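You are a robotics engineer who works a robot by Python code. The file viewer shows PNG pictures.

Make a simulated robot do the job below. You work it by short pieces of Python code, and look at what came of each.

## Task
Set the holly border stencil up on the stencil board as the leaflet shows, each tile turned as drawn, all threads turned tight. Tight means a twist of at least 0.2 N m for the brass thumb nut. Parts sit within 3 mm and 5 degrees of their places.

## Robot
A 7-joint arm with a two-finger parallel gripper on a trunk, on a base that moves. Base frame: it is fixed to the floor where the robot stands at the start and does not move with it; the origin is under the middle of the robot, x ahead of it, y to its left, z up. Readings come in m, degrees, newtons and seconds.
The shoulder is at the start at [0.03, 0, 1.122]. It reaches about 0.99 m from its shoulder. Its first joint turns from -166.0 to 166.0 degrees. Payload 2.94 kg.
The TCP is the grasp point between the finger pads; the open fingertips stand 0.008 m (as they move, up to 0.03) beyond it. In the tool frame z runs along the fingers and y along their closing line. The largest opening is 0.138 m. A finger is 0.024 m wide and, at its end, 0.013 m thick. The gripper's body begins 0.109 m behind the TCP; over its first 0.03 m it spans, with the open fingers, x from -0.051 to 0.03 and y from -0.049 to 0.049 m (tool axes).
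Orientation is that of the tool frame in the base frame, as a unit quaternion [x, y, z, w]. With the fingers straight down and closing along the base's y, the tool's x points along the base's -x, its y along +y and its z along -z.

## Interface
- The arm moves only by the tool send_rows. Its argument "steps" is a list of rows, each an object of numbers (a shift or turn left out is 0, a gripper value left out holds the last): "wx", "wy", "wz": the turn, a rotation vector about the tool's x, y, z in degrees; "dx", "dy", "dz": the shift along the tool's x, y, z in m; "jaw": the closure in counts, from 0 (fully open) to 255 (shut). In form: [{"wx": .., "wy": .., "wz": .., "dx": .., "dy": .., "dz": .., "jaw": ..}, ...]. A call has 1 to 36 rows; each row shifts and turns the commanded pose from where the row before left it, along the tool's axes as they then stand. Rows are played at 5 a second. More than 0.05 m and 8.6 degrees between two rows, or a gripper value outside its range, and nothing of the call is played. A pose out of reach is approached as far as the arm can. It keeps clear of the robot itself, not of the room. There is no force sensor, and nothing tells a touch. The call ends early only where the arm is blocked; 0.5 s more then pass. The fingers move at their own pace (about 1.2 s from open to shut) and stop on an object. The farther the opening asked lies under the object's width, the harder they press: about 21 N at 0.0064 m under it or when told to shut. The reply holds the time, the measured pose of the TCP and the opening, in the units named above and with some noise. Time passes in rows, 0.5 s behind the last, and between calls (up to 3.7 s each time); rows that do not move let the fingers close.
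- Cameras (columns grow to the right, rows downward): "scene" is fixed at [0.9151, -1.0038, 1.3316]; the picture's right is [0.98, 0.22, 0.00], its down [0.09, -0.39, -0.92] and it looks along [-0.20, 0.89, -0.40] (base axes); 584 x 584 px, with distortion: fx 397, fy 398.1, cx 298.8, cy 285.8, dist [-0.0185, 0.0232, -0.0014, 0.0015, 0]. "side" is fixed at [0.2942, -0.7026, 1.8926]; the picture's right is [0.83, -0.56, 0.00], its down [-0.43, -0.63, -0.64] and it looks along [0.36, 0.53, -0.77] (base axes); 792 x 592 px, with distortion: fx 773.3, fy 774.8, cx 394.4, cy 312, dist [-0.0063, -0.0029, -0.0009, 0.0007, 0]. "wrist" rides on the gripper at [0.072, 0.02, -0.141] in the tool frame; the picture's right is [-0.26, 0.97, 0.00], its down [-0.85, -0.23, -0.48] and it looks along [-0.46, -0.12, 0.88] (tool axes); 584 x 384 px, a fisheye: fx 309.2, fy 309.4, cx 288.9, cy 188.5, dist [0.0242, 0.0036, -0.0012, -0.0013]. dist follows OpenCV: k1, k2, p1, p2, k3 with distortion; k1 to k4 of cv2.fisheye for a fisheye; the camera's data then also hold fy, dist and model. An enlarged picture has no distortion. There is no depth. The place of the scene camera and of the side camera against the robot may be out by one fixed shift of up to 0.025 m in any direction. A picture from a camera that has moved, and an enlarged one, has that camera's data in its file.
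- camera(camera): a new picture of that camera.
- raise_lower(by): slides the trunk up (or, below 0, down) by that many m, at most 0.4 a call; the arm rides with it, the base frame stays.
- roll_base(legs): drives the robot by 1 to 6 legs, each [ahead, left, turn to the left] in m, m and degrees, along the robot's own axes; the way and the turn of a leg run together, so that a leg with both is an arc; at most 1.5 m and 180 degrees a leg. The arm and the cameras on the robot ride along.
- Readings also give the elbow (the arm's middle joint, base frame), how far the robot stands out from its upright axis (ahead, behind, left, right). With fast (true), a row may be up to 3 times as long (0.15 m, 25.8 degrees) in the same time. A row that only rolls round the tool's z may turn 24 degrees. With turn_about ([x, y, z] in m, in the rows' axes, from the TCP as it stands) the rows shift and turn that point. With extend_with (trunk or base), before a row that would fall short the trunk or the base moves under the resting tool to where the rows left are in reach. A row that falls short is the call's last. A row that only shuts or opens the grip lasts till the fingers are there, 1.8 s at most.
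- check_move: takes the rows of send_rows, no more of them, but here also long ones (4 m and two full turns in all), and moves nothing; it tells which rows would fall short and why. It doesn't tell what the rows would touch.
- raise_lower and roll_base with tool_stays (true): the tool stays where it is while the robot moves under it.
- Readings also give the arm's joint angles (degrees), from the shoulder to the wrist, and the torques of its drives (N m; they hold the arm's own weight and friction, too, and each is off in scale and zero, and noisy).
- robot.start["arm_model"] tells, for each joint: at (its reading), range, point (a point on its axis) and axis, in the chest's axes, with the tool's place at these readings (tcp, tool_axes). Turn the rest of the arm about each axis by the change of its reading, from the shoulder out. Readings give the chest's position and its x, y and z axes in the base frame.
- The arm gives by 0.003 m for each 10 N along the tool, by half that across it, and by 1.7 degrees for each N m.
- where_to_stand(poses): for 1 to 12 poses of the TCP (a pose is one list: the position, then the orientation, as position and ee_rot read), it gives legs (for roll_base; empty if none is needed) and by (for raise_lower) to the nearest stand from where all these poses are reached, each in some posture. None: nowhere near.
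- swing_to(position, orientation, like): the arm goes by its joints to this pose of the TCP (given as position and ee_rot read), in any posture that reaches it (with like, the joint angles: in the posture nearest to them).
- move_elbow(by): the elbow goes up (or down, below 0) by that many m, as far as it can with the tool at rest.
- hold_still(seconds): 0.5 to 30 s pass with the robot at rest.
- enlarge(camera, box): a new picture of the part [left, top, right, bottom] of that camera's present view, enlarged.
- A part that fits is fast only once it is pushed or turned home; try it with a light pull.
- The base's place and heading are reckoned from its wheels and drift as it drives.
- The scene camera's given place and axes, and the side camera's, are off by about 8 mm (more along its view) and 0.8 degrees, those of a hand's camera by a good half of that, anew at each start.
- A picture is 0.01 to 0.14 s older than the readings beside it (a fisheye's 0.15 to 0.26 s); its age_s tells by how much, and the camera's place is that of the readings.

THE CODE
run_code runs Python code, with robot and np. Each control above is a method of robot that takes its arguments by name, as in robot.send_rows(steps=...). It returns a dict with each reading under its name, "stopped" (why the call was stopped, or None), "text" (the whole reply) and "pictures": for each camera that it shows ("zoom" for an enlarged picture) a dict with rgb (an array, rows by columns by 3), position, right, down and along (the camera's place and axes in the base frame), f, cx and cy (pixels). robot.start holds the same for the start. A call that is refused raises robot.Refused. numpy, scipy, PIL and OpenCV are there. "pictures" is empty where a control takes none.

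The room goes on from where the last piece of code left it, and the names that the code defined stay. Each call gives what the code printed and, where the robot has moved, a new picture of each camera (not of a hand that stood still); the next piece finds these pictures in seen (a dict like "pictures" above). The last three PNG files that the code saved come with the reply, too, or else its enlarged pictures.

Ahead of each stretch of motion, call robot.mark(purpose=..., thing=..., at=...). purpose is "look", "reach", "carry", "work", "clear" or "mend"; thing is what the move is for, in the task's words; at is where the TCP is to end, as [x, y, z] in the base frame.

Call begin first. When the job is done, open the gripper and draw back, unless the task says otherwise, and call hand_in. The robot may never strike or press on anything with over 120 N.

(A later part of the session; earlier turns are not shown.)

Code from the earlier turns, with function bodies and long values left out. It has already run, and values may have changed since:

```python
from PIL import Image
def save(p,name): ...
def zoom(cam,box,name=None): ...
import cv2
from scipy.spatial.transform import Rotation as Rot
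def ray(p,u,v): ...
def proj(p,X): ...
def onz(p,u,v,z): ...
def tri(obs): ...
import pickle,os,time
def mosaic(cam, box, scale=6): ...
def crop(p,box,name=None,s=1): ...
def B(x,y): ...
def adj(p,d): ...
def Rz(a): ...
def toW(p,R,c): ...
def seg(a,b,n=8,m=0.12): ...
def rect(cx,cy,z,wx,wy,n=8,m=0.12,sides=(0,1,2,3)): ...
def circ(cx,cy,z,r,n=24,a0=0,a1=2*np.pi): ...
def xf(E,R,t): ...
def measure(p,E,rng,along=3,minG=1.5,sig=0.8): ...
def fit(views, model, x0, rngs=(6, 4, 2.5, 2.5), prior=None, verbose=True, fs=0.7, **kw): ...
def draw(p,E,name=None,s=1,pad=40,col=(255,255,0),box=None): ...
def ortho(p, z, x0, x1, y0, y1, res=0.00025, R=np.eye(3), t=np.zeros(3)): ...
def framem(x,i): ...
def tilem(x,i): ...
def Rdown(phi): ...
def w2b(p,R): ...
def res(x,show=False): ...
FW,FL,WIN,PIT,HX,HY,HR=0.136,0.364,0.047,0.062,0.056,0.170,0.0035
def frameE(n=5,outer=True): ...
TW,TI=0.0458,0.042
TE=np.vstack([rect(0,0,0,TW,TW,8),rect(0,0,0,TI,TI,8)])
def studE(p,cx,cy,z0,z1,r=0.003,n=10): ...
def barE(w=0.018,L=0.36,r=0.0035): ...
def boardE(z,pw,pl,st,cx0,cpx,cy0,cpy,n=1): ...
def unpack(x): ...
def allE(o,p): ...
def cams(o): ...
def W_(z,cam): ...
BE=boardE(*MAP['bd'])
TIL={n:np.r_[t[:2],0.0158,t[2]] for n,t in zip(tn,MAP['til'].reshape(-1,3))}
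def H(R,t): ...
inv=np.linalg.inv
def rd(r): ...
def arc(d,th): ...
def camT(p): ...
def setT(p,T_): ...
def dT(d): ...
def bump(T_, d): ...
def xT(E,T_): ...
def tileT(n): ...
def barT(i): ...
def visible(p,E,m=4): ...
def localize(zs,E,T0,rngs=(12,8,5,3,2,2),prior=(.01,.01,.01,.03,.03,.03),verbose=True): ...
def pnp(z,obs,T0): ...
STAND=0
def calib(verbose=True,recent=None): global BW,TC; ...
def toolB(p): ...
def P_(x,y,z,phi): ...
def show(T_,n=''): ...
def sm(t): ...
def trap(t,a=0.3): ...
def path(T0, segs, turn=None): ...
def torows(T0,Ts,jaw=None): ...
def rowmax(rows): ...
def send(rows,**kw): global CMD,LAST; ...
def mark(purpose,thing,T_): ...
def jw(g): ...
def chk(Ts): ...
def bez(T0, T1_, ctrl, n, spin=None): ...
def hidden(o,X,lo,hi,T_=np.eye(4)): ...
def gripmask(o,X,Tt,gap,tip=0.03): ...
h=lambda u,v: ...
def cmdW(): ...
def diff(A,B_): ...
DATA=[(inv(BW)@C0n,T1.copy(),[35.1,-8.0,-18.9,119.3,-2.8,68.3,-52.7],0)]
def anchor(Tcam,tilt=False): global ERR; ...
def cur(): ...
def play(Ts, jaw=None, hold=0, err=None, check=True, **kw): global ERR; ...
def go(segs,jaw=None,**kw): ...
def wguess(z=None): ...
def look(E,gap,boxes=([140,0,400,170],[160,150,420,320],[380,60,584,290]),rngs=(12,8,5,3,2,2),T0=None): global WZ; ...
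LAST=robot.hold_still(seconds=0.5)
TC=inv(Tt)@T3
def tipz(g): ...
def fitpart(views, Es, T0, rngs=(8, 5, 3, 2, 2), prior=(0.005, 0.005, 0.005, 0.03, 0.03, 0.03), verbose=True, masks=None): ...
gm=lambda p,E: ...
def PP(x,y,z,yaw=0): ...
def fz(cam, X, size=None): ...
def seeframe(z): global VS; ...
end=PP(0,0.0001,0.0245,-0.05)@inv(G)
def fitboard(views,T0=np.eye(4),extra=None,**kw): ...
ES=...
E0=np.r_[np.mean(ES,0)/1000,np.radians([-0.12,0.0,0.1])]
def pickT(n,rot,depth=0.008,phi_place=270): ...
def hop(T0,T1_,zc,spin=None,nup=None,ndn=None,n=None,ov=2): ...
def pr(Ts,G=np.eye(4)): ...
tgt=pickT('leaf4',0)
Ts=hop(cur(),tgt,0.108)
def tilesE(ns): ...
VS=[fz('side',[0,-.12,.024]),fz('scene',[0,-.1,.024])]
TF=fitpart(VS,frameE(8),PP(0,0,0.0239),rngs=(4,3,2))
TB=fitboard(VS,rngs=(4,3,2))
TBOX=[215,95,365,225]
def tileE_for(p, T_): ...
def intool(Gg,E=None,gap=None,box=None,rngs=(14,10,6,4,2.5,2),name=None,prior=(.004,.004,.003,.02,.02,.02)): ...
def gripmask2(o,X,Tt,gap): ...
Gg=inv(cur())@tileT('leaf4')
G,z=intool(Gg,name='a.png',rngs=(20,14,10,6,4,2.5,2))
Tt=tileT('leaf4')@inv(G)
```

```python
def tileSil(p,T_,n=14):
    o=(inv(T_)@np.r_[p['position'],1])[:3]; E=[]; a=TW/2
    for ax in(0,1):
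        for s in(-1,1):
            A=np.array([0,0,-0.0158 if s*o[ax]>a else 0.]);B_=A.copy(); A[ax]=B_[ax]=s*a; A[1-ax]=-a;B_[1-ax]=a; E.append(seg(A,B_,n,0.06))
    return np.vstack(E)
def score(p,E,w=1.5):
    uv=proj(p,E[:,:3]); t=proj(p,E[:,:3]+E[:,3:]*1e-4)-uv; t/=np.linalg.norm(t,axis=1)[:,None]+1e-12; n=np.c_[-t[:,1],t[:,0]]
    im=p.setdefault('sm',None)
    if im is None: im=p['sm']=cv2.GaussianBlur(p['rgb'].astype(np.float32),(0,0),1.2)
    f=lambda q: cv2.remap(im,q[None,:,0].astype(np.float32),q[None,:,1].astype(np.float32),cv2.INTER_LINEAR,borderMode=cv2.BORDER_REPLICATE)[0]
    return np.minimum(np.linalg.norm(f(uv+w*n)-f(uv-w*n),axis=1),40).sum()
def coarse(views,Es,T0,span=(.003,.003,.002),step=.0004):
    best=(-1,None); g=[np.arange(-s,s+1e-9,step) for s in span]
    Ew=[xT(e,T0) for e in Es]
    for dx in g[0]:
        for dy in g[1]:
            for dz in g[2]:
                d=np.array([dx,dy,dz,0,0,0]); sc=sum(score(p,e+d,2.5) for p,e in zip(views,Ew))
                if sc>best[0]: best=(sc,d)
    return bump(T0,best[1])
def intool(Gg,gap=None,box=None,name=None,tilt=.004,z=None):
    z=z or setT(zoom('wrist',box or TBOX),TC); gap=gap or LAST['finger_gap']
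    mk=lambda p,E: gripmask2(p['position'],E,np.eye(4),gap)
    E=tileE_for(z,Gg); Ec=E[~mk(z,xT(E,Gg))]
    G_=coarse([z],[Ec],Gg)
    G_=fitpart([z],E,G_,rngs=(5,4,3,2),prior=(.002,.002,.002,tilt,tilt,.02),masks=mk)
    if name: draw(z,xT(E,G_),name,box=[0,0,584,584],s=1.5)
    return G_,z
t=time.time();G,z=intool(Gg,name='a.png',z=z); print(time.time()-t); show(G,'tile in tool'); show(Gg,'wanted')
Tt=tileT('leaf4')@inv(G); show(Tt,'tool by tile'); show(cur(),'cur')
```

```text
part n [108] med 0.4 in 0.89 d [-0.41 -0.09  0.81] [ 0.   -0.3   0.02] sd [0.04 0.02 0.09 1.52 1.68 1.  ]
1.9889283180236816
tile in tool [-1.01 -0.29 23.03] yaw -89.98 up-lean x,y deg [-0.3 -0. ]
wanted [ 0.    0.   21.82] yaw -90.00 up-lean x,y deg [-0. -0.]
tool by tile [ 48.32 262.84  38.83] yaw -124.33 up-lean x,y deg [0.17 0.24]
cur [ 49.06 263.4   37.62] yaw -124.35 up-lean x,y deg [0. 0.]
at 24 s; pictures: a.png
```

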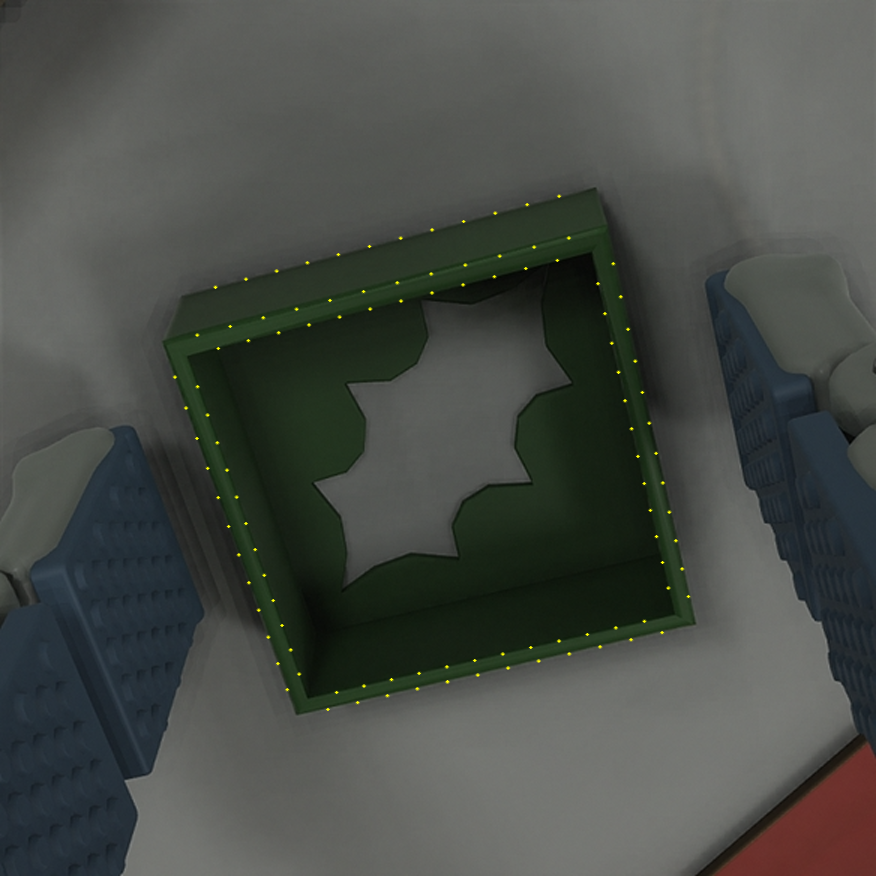

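```python
CELL={f'{r}{i+1}':(x,(2-i)*PIT) for r,x in(('B',PIT/2),('F',-PIT/2)) for i in range(5)}
def cellT(c,h=0.0,rot=0): return TF@H(Rz(np.radians(rot)),[*CELL[c],0.0158-0.005+h])   # h: above its seat
def grip(g=0.041,hold=1): return send([{'jaw':jw(g)}]+[{}]*hold)
NAME={'leaf':'holly leaf tile','red':'berry tile','dbl':'leaf pair tile','vine':'stem tile'}
def centred(G):
    # the pads centre the tile and square it up
    yaw=np.round(np.arctan2(G[1,0],G[0,0])/(np.pi/2))*np.pi/2
    R=Rot.from_rotvec([0,np.arctan2(-G[0,2],-G[2,2]),0]).as_matrix()@Rz(yaw)@np.diag([1,-1,-1.])
    return H(R,[G[0,3],0,G[2,3]])
print(centred(G),G)
grip(hold=0)
G=centred(G); mark('carry',NAME['leaf'],cellT('B1')@inv(G))
Ts=hop(cur(),cellT('B1',0.0075)@inv(G),0.108); pr(Ts,G)
r=play(Ts,hold=2,err=E0)
PLACED={}
def staticE(exclude=()):
    E=[xT(frameE(10),TF),xT(BE[(np.abs(BE[:,0])>0.0715)|(np.abs(BE[:,1])>0.192)],TB)]
    return np.vstack(E)
def tilemask(o,E,Tl):
    m=np.zeros(len(E),bool)
    for T_ in Tl: m|=hidden(o,E,[-.0238,-.0238,-.0158],[.0238,.0238,.001],T_)
    return m
def hoverlook(Gg,cell,rot=0,name=True):
    G_,z=intool(Gg,name='a.png' if name else None)
    T0=wguess(); zs=[z,zoom('wrist',[130,0,450,210])]
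    E=staticE(); o=T0[:3,3]
    E=E[~gripmask2(o,E,cur(),LAST['finger_gap'])&~tilemask(o,E,[cur()@G_]+list(PLACED.values()))]
    Tc=localize(zs,E,T0,rngs=(12,8,5,3,2,2)); Tt=Tc@inv(TC)
    e=diff(Tt,cmdW()); DATA.append((cmdW(),Tc.copy(),LAST['joint angles'],STAND)); print(' seen-cmd',(e[:3]*1000).round(2),np.degrees(e[3:]).round(2))
    Tw=Tt@G_; show(inv(cellT(cell,0,rot))@Tw,'tile vs seat (wrist)')
    v=fz('scene',Tw[:3,3]); mk=lambda p,E: gripmask2(p['position'],E,Tt,LAST['finger_gap'])|(tilemask(p['position'],E,list(PLACED.values())) if p.get('cam') else False)
    zw=setT(z,Tc)
    T2_=fitpart([zw,v],[tileE_for(zw,Tw),tileE_for(v,Tw)],Tw,rngs=(3,2,2),prior=(.002,.002,.002,.004,.004,.02),masks=mk)
    show(inv(cellT(cell,0,rot))@T2_,'tile vs seat (both)')
    if name: draw(v,xT(tileE_for(v,T2_),T2_),'b.png',s=3,pad=70); draw(setT(zs[1],Tc),E,'c.png',box=[0,0,584,584],s=1.5)
    return inv(Tt)@T2_,Tt,e
G,Tt,e=hoverlook(G,'B1')
```

```text
[[ 0.     -1.      0.0052 -0.001 ]
 [-1.     -0.      0.      0.    ]
 [ 0.     -0.0052 -1.      0.023 ]
 [ 0.      0.      0.      1.    ]] [[ 0.0004 -1.      0.0052 -0.001 ]
 [-1.     -0.0004  0.     -0.0003]
 [-0.     -0.0052 -1.      0.023 ]
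 [ 0.      0.      0.      1.    ]]
t 24.9 rows 1 stopped None gap 0.0459 read-cmd mm [-2.3  1.1  1. ] q [-40.3, 53.2, 11.5, 67.1, -10.6, 60.6, -3.1] tq [0.73, -23.72, 1.12, -8.36, 0.0, -0.06, 0.0] trunk [-0.343, 0.111]
50 264 20 | 50 264 38 | 50 264 62 | 49 257 79 | 46 236 85 | 42 208 85 | 38 180 85 | 34 152 85 | 32 131 80 | 31 124 64 | 31 124 48 | 31 124 42
t 27.8 rows 14 stopped None gap 0.0459 read-cmd mm [-1.7  0.9  0.1] q [-23.4, 36.2, 19.1, 95.9, -14.8, 50.4, -41.1] tq [0.43, -19.19, 1.75, -7.56, 0.0, -0.03, -0.01] trunk [-0.343, 0.111]
 part n [108] med 0.4 in 0.83 d [-0.47  0.04  1.11] [-0.08  0.04 -0.17] sd [0.04 0.02 0.09 2.25 1.27 1.1 ]
 loc n 303 med 0.16 d [-0.79 -0.23 -0.14] [ 0.07 -0.05 -0.31] sd [0.15 0.12 0.05 0.58 0.76 0.21]
 seen-cmd [-2.21  2.63 -1.41] [-0.05 -0.05 -0.21]
tile vs seat (wrist) [-0.49  0.13  7.55] yaw -0.14 up-lean x,y deg [ 0.03 -0.02]
 part n [107, 96] med 0.44 in 0.86 d [-0.03 -0.27  0.81] [-0.38  0.54  0.16] sd [0.02 0.02 0.05 1.39 2.5  1.1 ]
tile vs seat (both) [-0.53 -0.14  8.36] yaw 0.02 up-lean x,y deg [0.57 0.36]
at 28 s; pictures: scene, wrist, side, a.png, b.png, c.png
```

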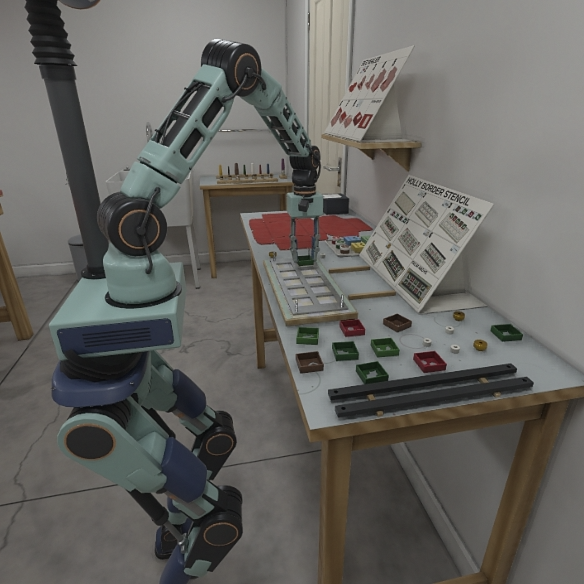

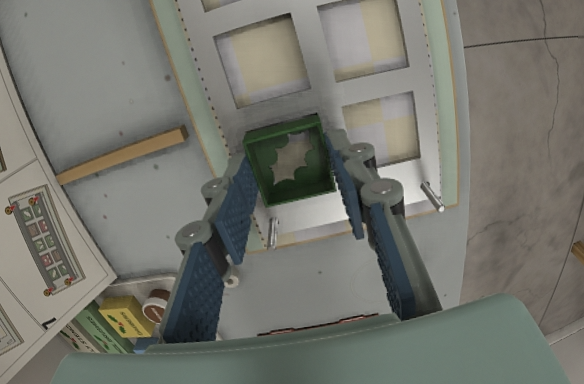

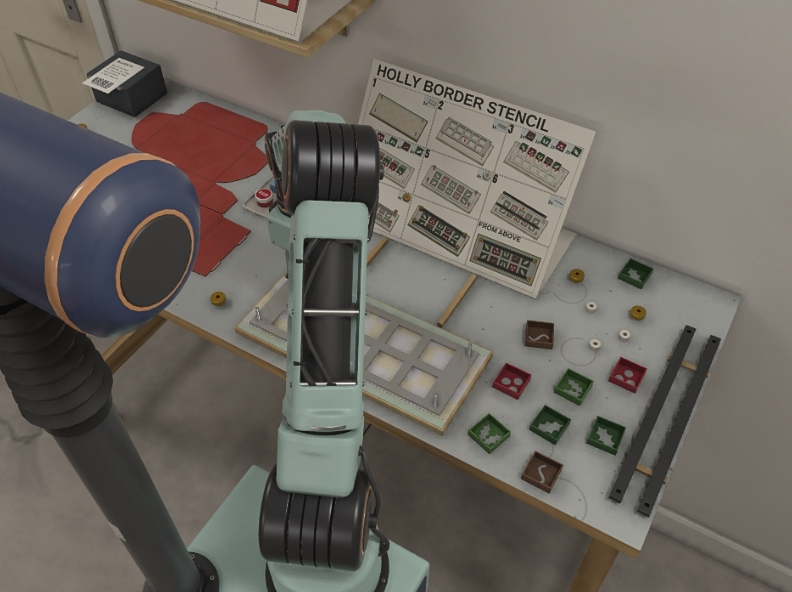

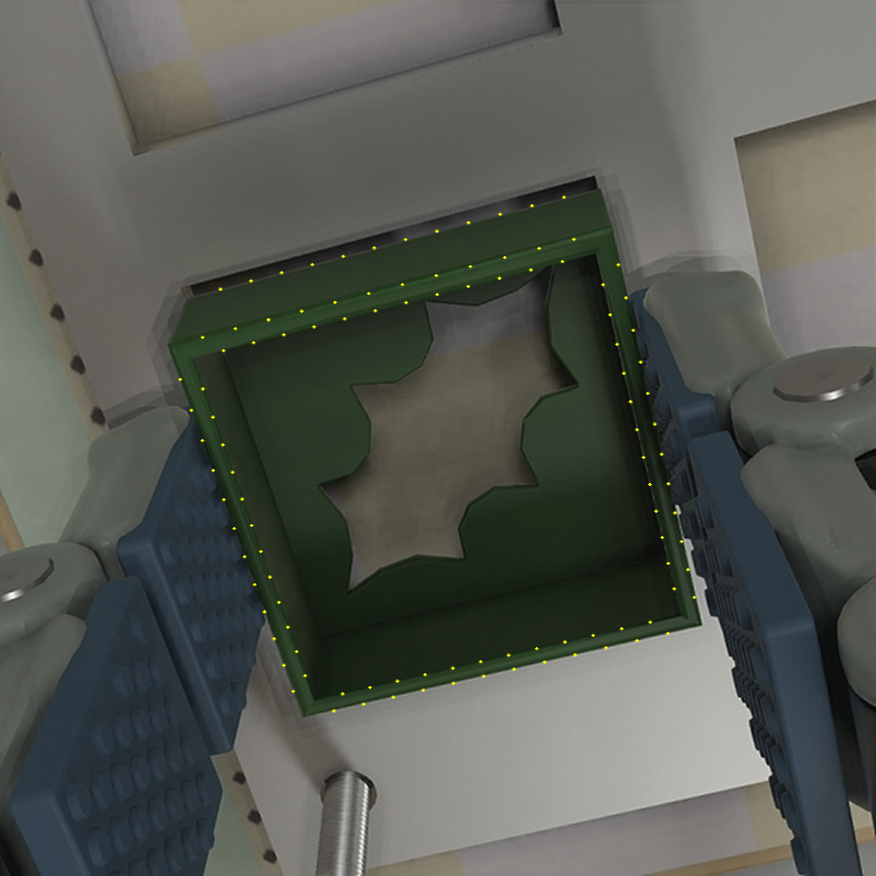

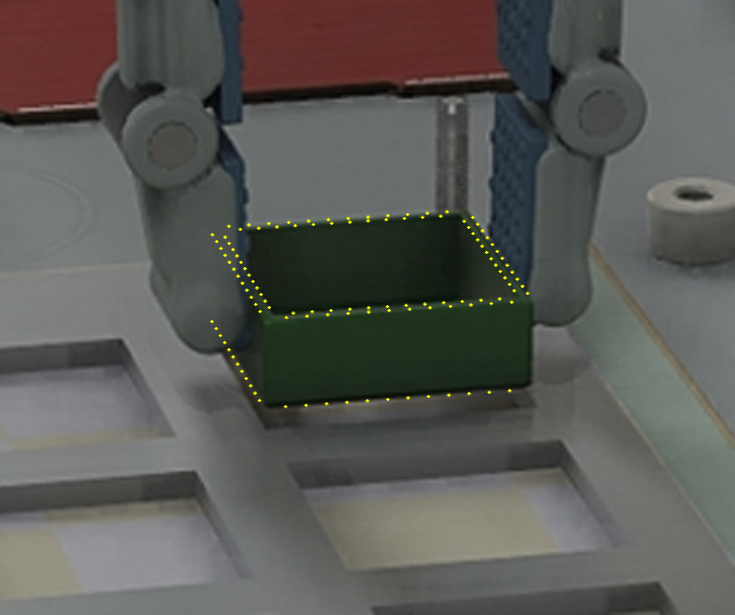

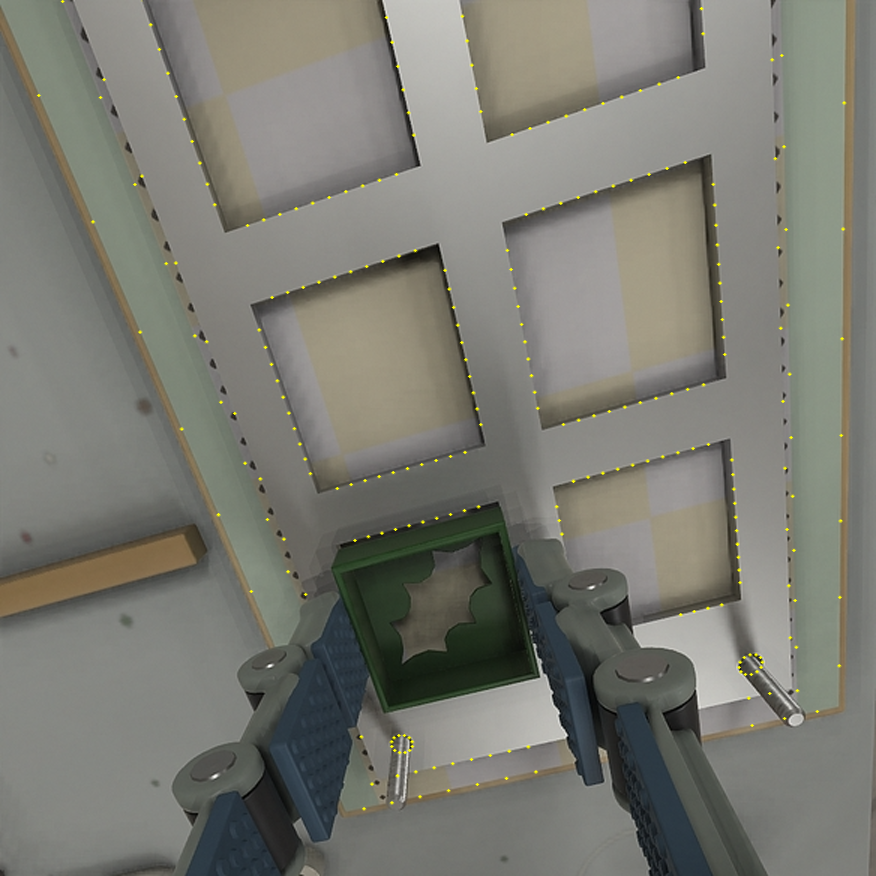

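```python
def insert(cell,G,e,rot=0,h_end=0.0002,w=0.6):
    global ERR
    ERR=E0*(1-w)+e*w
    hs=[0.0066,0.0052,0.0038,0.002,h_end]
    return play([cellT(cell,h_,rot)@inv(G) for h_ in hs],hold=2)
r=insert('B1',G,e)
G2,Tt,e=hoverlook(G,'B1'); print((inv(G)@G2)[:3,3]*1000)
```

```text
t 29.3 rows 7 stopped None gap 0.0459 read-cmd mm [-2.4  1.   0.6] q [-23.6, 36.5, 18.8, 97.0, -15.2, 48.4, -40.7] tq [0.63, -18.16, 1.54, -7.67, 0.04, -0.03, -0.01] trunk [-0.343, 0.111]
 part n [106] med 0.45 in 0.85 d [ 0.13 -0.23 -0.05] [-0.04  1.54 -0.02] sd [0.04 0.02 0.11 1.65 1.72 1.16]
 loc n 281 med 0.13 d [-0.61 -0.21  0.5 ] [ 0.05 -0.06  0.01] sd [0.14 0.1  0.05 0.56 0.7  0.21]
 seen-cmd [-2.56  2.6  -0.81] [-0.03 -0.09 -0.08]
tile vs seat (wrist) [-0.44 -0.81  2.44] yaw 0.01 up-lean x,y deg [-0.01  1.49]
 part n [103, 92] med 0.59 in 0.7 d [ 0.05  0.46 -1.15] [0.61 0.06 0.32] sd [0.02 0.03 0.06 1.49 1.78 1.03]
tile vs seat (both) [-0.38 -0.35  1.28] yaw 0.33 up-lean x,y deg [0.04 0.88]
[ 0.0648 -0.2702  0.4997]
at 29 s; pictures: scene, wrist, side, a.png, b.png, c.png
```

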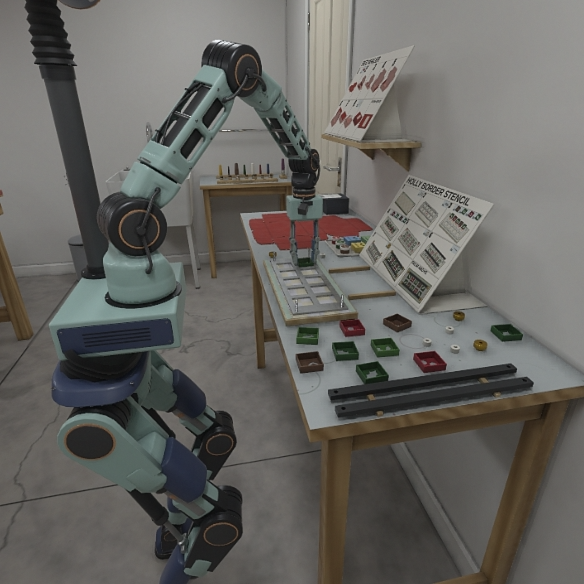

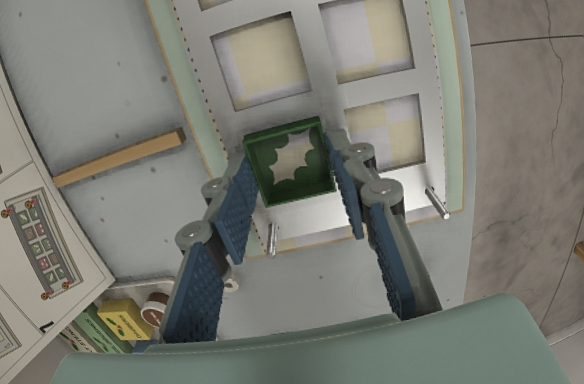

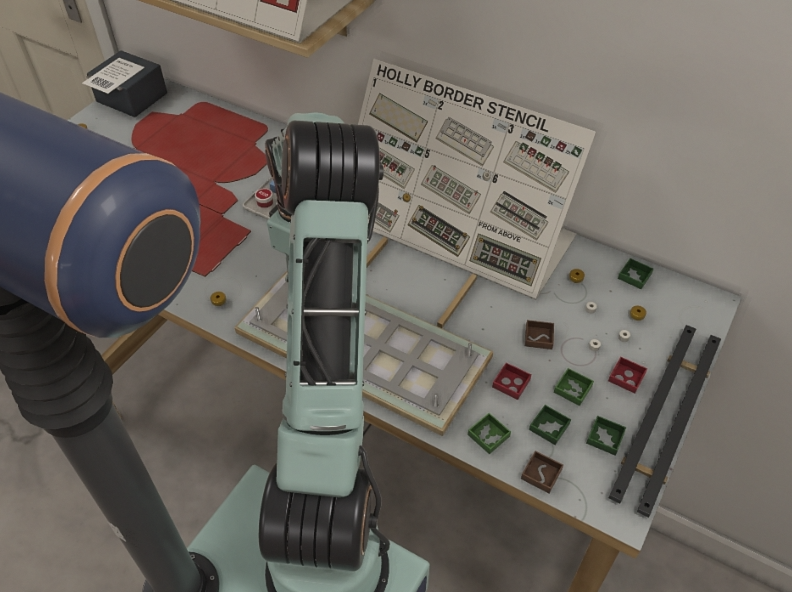

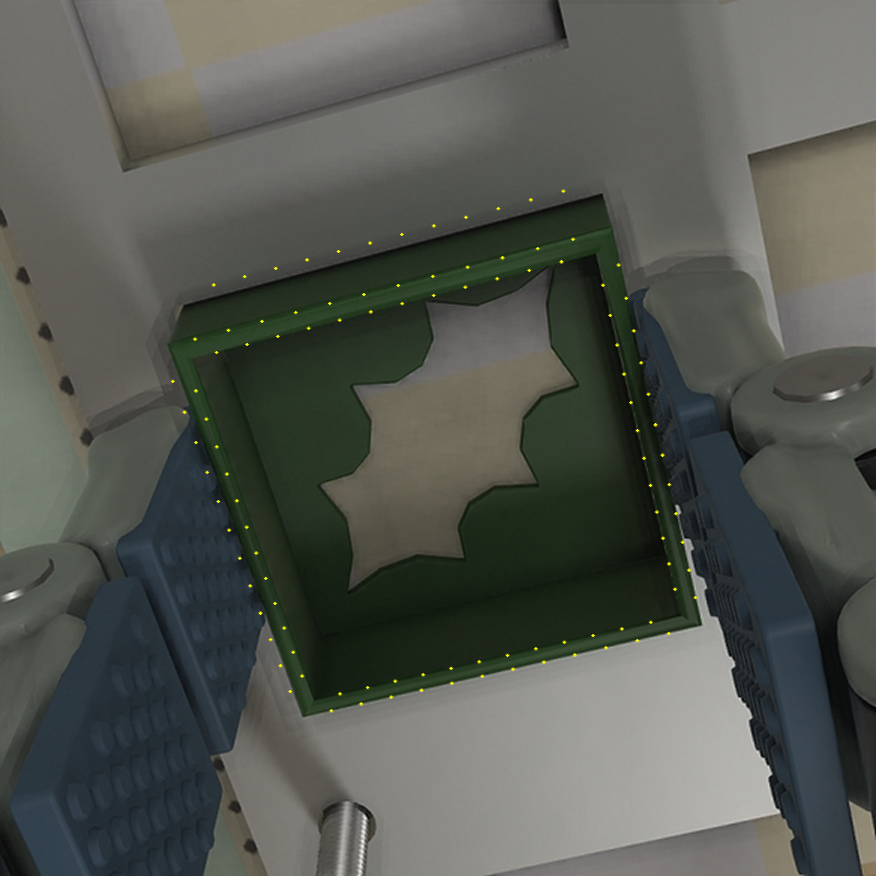

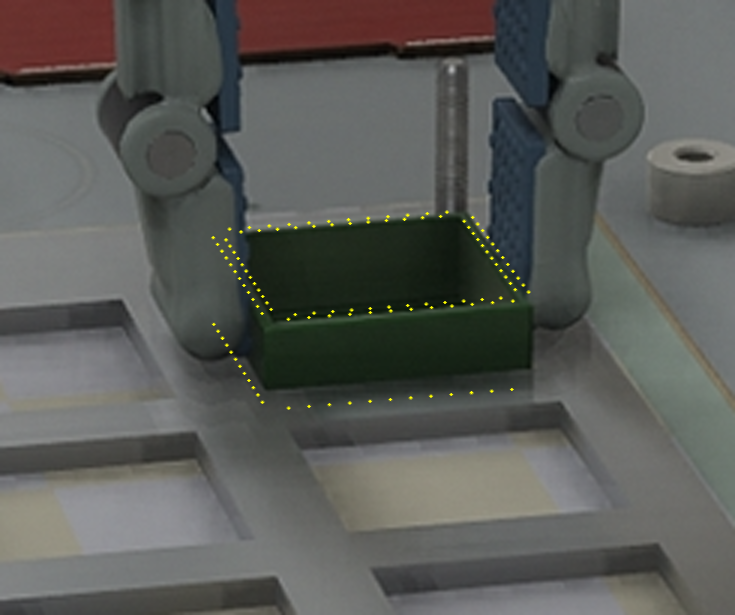

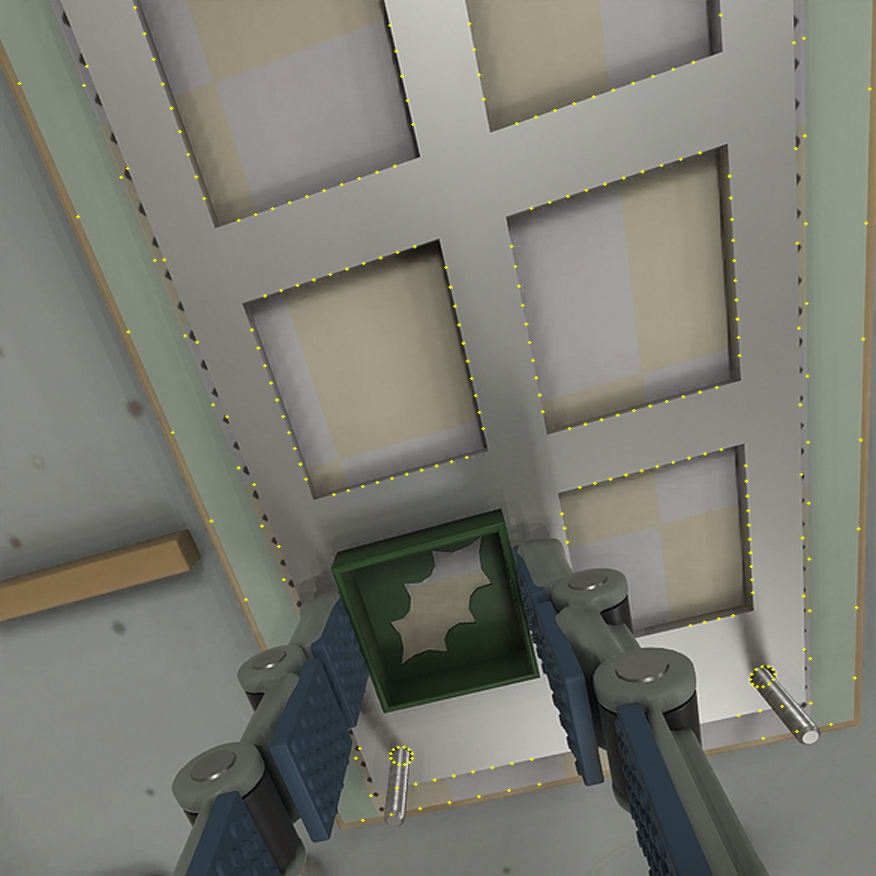

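```python
ES+=[np.array([-2.21,2.63,-1.41]),np.array([-2.56,2.6,-0.81])]
E0=np.r_[np.array([-2.1,2.7,-1.0])/1000,np.radians([-0.08,-0.05,-0.05])]
def kind(n): return NAME[n.rstrip('0123456789')]
def fetch(n,rot,prev,cell,open1=0.054,open2=0.062,zc=0.10,depth=0.0083,tgt=None,jrow=2):
    PLACED[cell]=cellT(cell)
    mark('clear',prev,bump(cur(),np.r_[0,0,0.04,0,0,0])); send([{'jaw':jw(open1)}])
    tgt=pickT(n,rot,depth) if tgt is None else tgt; mark('reach',kind(n),tgt)
    Ts=hop(cur(),tgt,zc); pr(Ts)
    play(Ts,jaw={jrow+1:jw(open2)},hold=2,err=E0)
    Gg=inv(cur())@tileT(n); G,z=intool(Gg,name='a.png'); show(G,'tile in tool'); show(Gg,'wanted')
    return G
G=fetch('red2',0,kind('leaf4'),'B1')
```

```text
t 29.9 rows 1 stopped None gap 0.0543 read-cmd mm [-2.4  1.   0.6] q [-23.6, 36.5, 18.8, 97.0, -15.2, 48.4, -40.7] tq [0.13, -18.72, 1.45, -7.52, 0.01, -0.11, 0.01] trunk [-0.343, 0.111]
31 123 62 | 31 123 79 | 33 112 95 | 41 82 100 | 51 41 100 | 61 1 100 | 71 -40 100 | 81 -80 100 | 91 -121 100 | 101 -162 100 | 112 -202 100 | 122 -243 100 | 132 -283 100 | 142 -324 100 | 152 -365 100 | 160 -395 95 | 162 -405 79 | 162 -405 58 | 162 -405 43 | 162 -405 37
t 34.5 rows 22 stopped None gap 0.0623 read-cmd mm [0.4 1.5 0.2] q [29.4, 46.8, 12.7, 80.1, -11.3, 54.6, -102.3] tq [0.41, -21.83, 1.23, -7.67, -0.09, -0.14, 0.03] trunk [-0.343, 0.111]
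 part n [108] med 0.35 in 0.93 d [-0.34 -0.1   0.59] [-0.01 -0.27 -0.05] sd [0.03 0.02 0.1  1.58 1.61 0.97]
tile in tool [-0.54  0.5  22.11] yaw -90.05 up-lean x,y deg [-0.27  0.01]
wanted [ 0.   -0.   21.52] yaw -90.00 up-lean x,y deg [ 0. -0.]
at 35 s; pictures: scene, wrist, side, a.png
```

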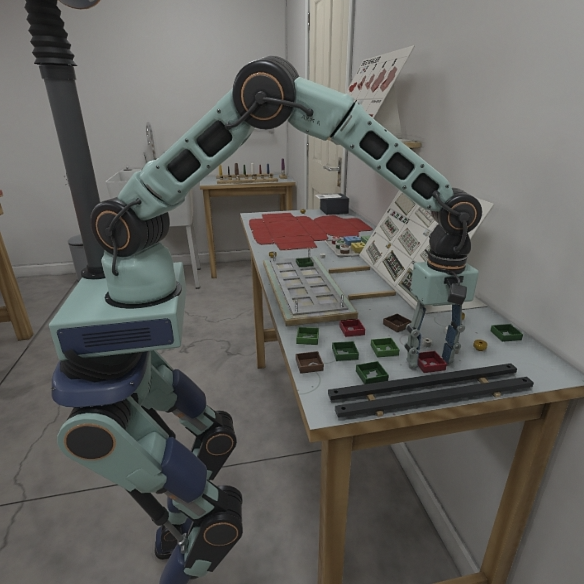

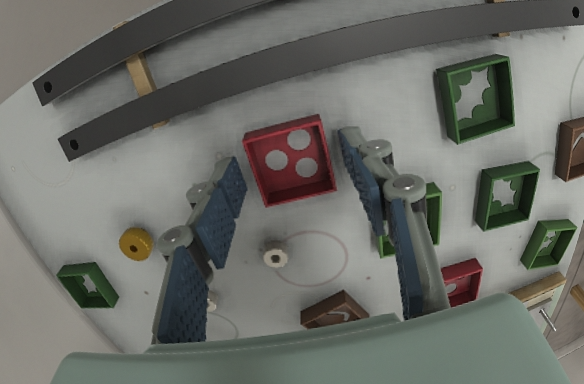

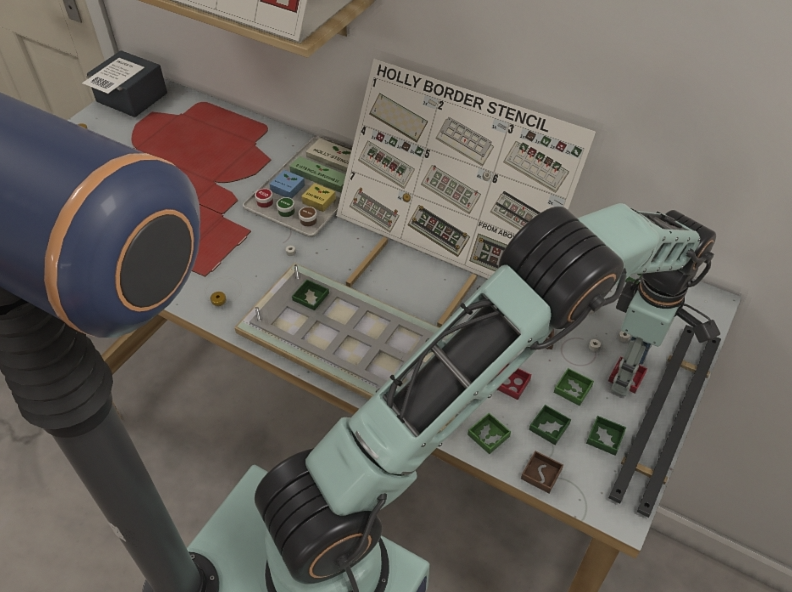

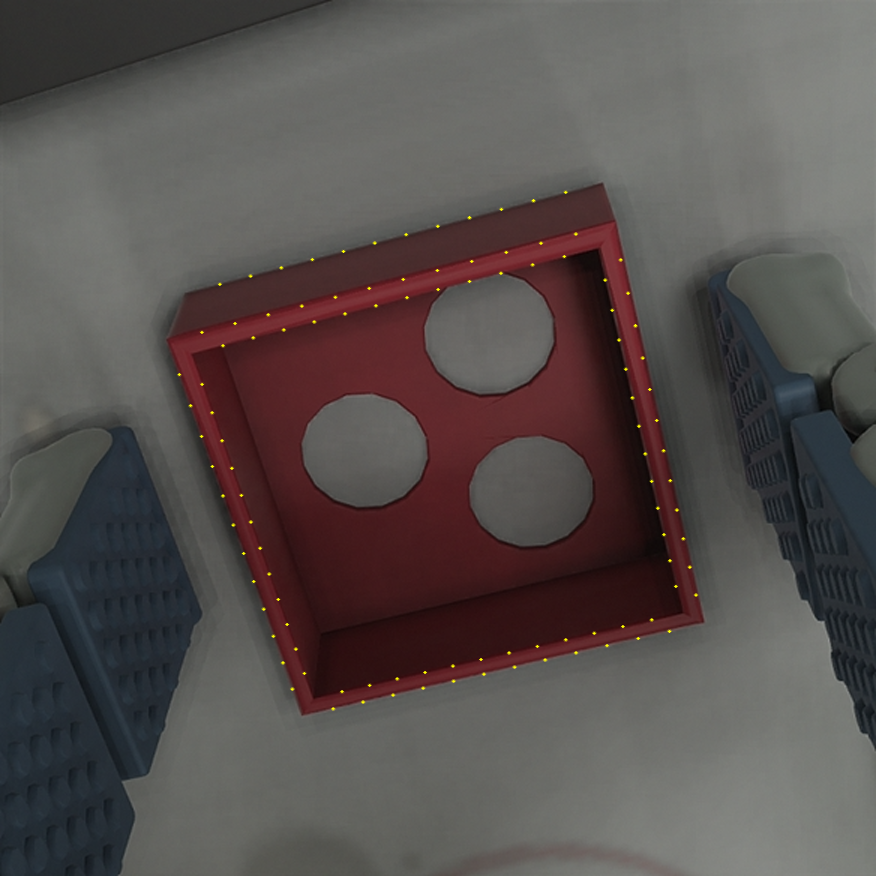

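```python
def carry(n,G,cell,rot=0,zc=0.104,cen=True):
    grip(hold=0)
    if cen: G=centred(G); G[:3,3]+=[0.0003,0.00025,-0.0006]
    mark('carry',kind(n),cellT(cell,0,rot)@inv(G))
    Ts=hop(cur(),cellT(cell,0.0075,rot)@inv(G),zc); pr(Ts,G)
    play(Ts,hold=2,err=E0)
    return hoverlook(G,cell,rot)
G,Tt,e=carry('red2',G,'B2')
```

```text
t 35.7 rows 1 stopped None gap 0.046 read-cmd mm [0.3 1.4 0.1] q [29.4, 46.8, 12.7, 80.1, -11.3, 54.6, -102.3] tq [0.33, -21.82, 1.35, -8.01, -0.01, -0.04, -0.02] trunk [-0.343, 0.111]
162 -405 21 | 162 -405 38 | 162 -405 60 | 159 -395 77 | 151 -366 82 | 140 -327 82 | 129 -288 82 | 118 -249 82 | 107 -210 82 | 96 -172 82 | 85 -133 82 | 74 -94 82 | 64 -55 82 | 53 -16 82 | 42 23 82 | 34 52 77 | 31 62 62 | 31 62 47 | 31 62 42
t 40.0 rows 21 stopped None gap 0.046 read-cmd mm [-2.4  0.8  0.8] q [-15.5, 32.0, 20.6, 103.9, -14.7, 46.7, -46.8] tq [0.69, -17.85, 1.69, -7.28, 0.02, 0.01, -0.1] trunk [-0.343, 0.111]
 part n [106] med 0.27 in 0.95 d [-0.15 -0.27  0.34] [-0.   -0.09 -0.34] sd [0.03 0.02 0.08 1.44 1.44 0.9 ]
 loc n 256 med 0.14 d [-0.29 -0.85 -0.13] [0.36 0.12 0.11] sd [0.19 0.14 0.05 0.71 0.97 0.22]
 seen-cmd [-2.82  2.78 -0.72] [0.28 0.07 0.06]
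tile vs seat (wrist) [-0.7   0.57  7.44] yaw 0.45 up-lean x,y deg [ 0.12 -0.45]
 part n [108, 96] med 0.36 in 0.82 d [-0.17 -0.36  0.91] [-0.68  0.01 -0.13] sd [0.02 0.02 0.04 1.11 1.32 0.98]
tile vs seat (both) [-0.88  0.21  8.35] yaw 0.32 up-lean x,y deg [0.13 0.23]
at 40 s; pictures: scene, wrist, side, a.png, b.png, c.png
```

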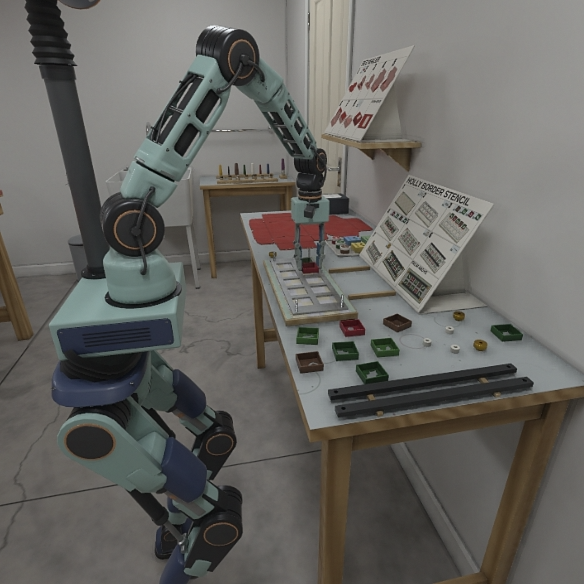

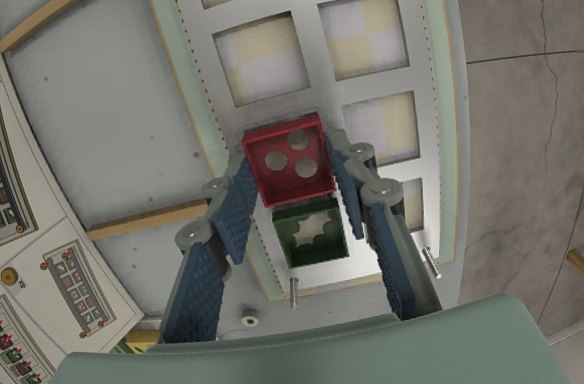

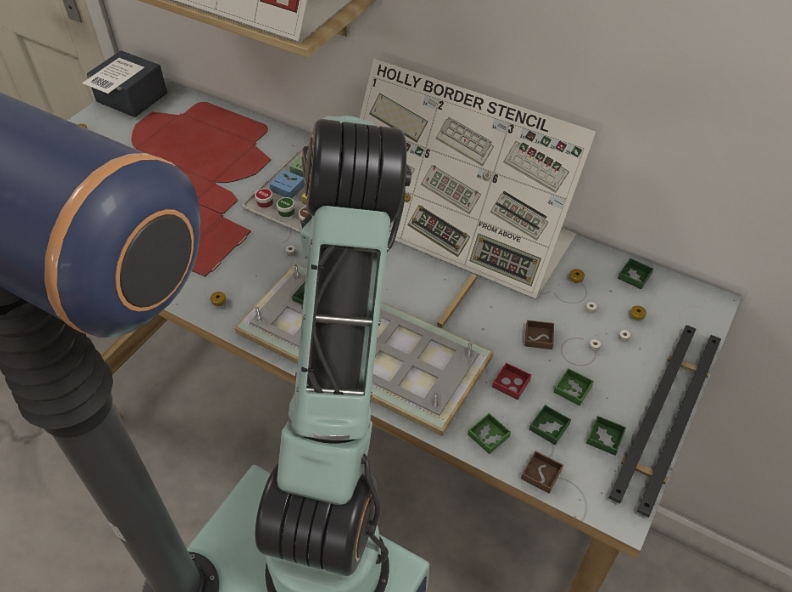

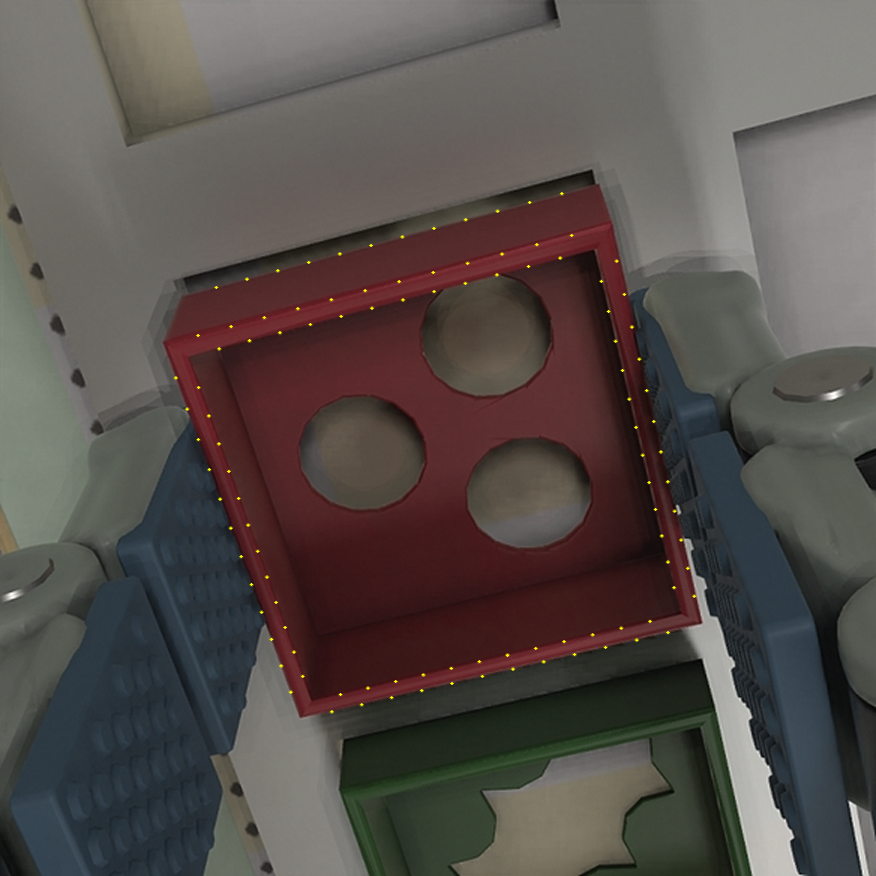

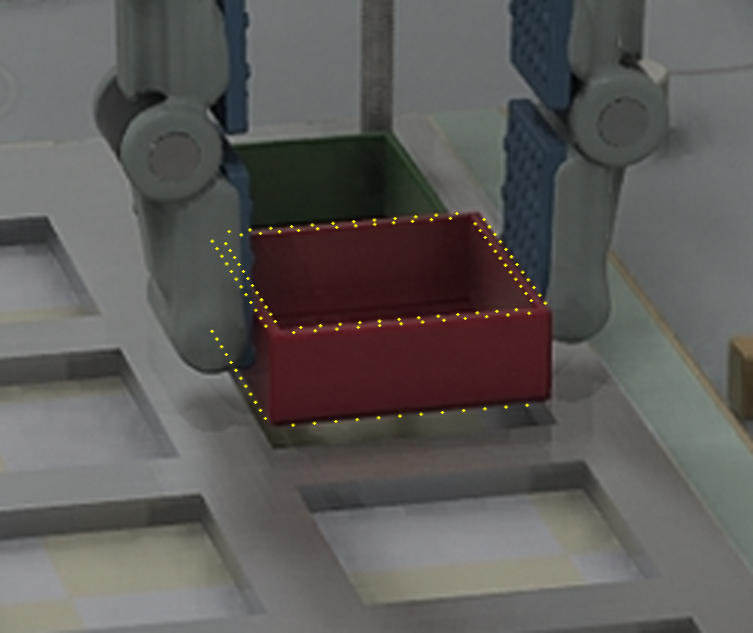

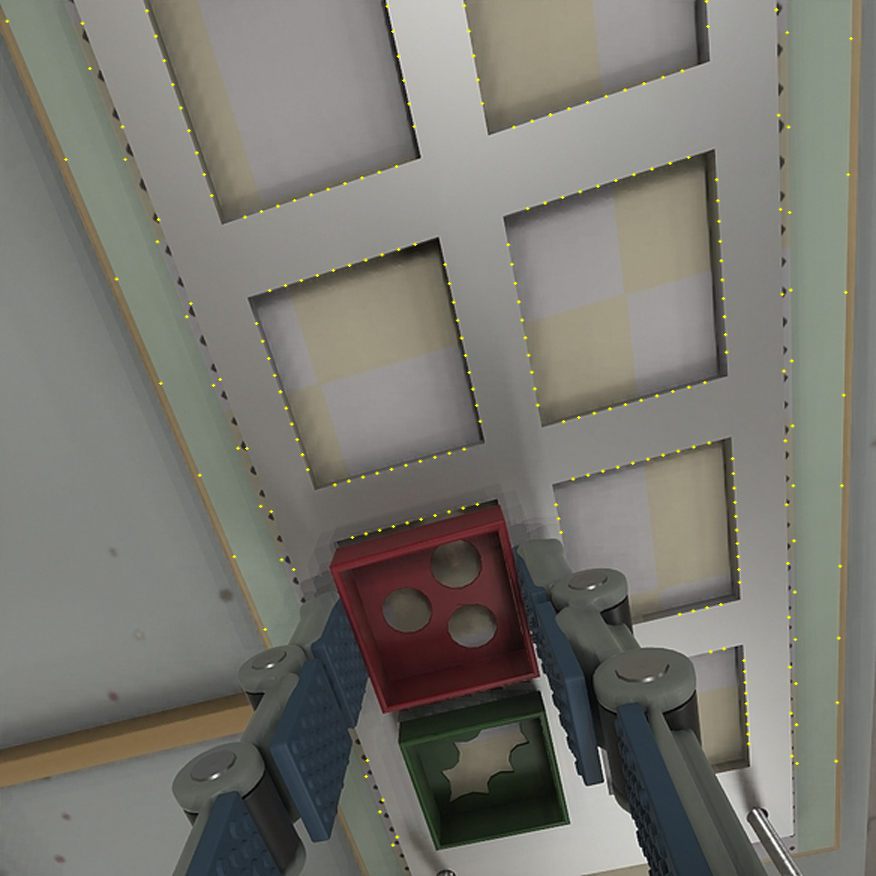

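```python
E0=np.r_[np.array([-2.5,2.67,-0.95])/1000,np.radians([0.03,-0.03,-0.05])]
EH=[]
def seated(G,cell,rot=0):
    z=setT(zoom('wrist',TBOX),TC); T0=wguess(); zs=[z,zoom('wrist',[130,0,450,210])]
    E=staticE(); o=T0[:3,3]; gap=LAST['finger_gap']
    E=E[~gripmask2(o,E,cur(),gap)&~tilemask(o,E,[cur()@G]+list(PLACED.values()))]
    Tc=localize(zs,E,T0,rngs=(12,8,5,3,2,2)); Tt=Tc@inv(TC)
    e=diff(Tt,cmdW()); DATA.append((cmdW(),Tc.copy(),LAST['joint angles'],STAND)); print(' seen-cmd',(e[:3]*1000).round(2),np.degrees(e[3:]).round(2))
    Tw=Tt@G; show(inv(cellT(cell,0,rot))@Tw,'tile vs seat if no slip')
    v=fz('scene',Tw[:3,3]); zw=setT(z,Tc); mk=lambda p,E: gripmask2(p['position'],E,Tt,gap)|tilemask(p['position'],E,list(PLACED.values()))
    top=np.vstack([rect(0,0,0,TW,TW,12,0.08),rect(0,0,0,TI,TI,12,0.08)])
    T2_=fitpart([zw,v],top,Tw,rngs=(4,3,2),prior=(.001,.001,.001,.002,.002,.01),masks=mk); D=inv(cellT(cell,0,rot))@T2_; show(D,'tile vs seat')
    a=draw(v,xT(top,T2_),s=3,pad=60); b=draw(zw,xT(top,T2_),box=[0,0,584,584])
    hh=max(a.shape[0],b.shape[0]); Image.fromarray(np.hstack([np.pad(i,((0,hh-i.shape[0]),(0,0),(0,0))) for i in(a,b)])).save('d.png')
    return D,e
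r=insert('B2',G,e,w=0.5,h_end=0.0)
D,e2=seated(G,'B2')
```

```text
t 41.5 rows 7 stopped None gap 0.046 read-cmd mm [-2.1 -0.1  1.3] q [-15.5, 33.0, 20.3, 104.0, -15.1, 45.8, -46.7] tq [0.15, -16.13, 1.48, -7.08, -0.03, -0.02, 0.01] trunk [-0.343, 0.111]
 loc n 235 med 0.14 d [1.08 0.05 0.8 ] [-0.15  0.11  0.34] sd [0.19 0.15 0.05 0.81 1.01 0.23]
 seen-cmd [-2.27  2.51 -0.26] [-0.    0.13  0.34]
tile vs seat if no slip [ 0.35 -0.28  0.57] yaw 0.34 up-lean x,y deg [0.11 0.15]
 part n [95, 77] med 0.35 in 0.82 d [ 0.06  0.06 -0.24] [0.01 0.02 0.05] sd [0.02 0.02 0.05 0.71 0.85 1.05]
tile vs seat [ 0.4  -0.21  0.33] yaw 0.39 up-lean x,y deg [0.13 0.15]
at 42 s; pictures: scene, wrist, side, d.png
```

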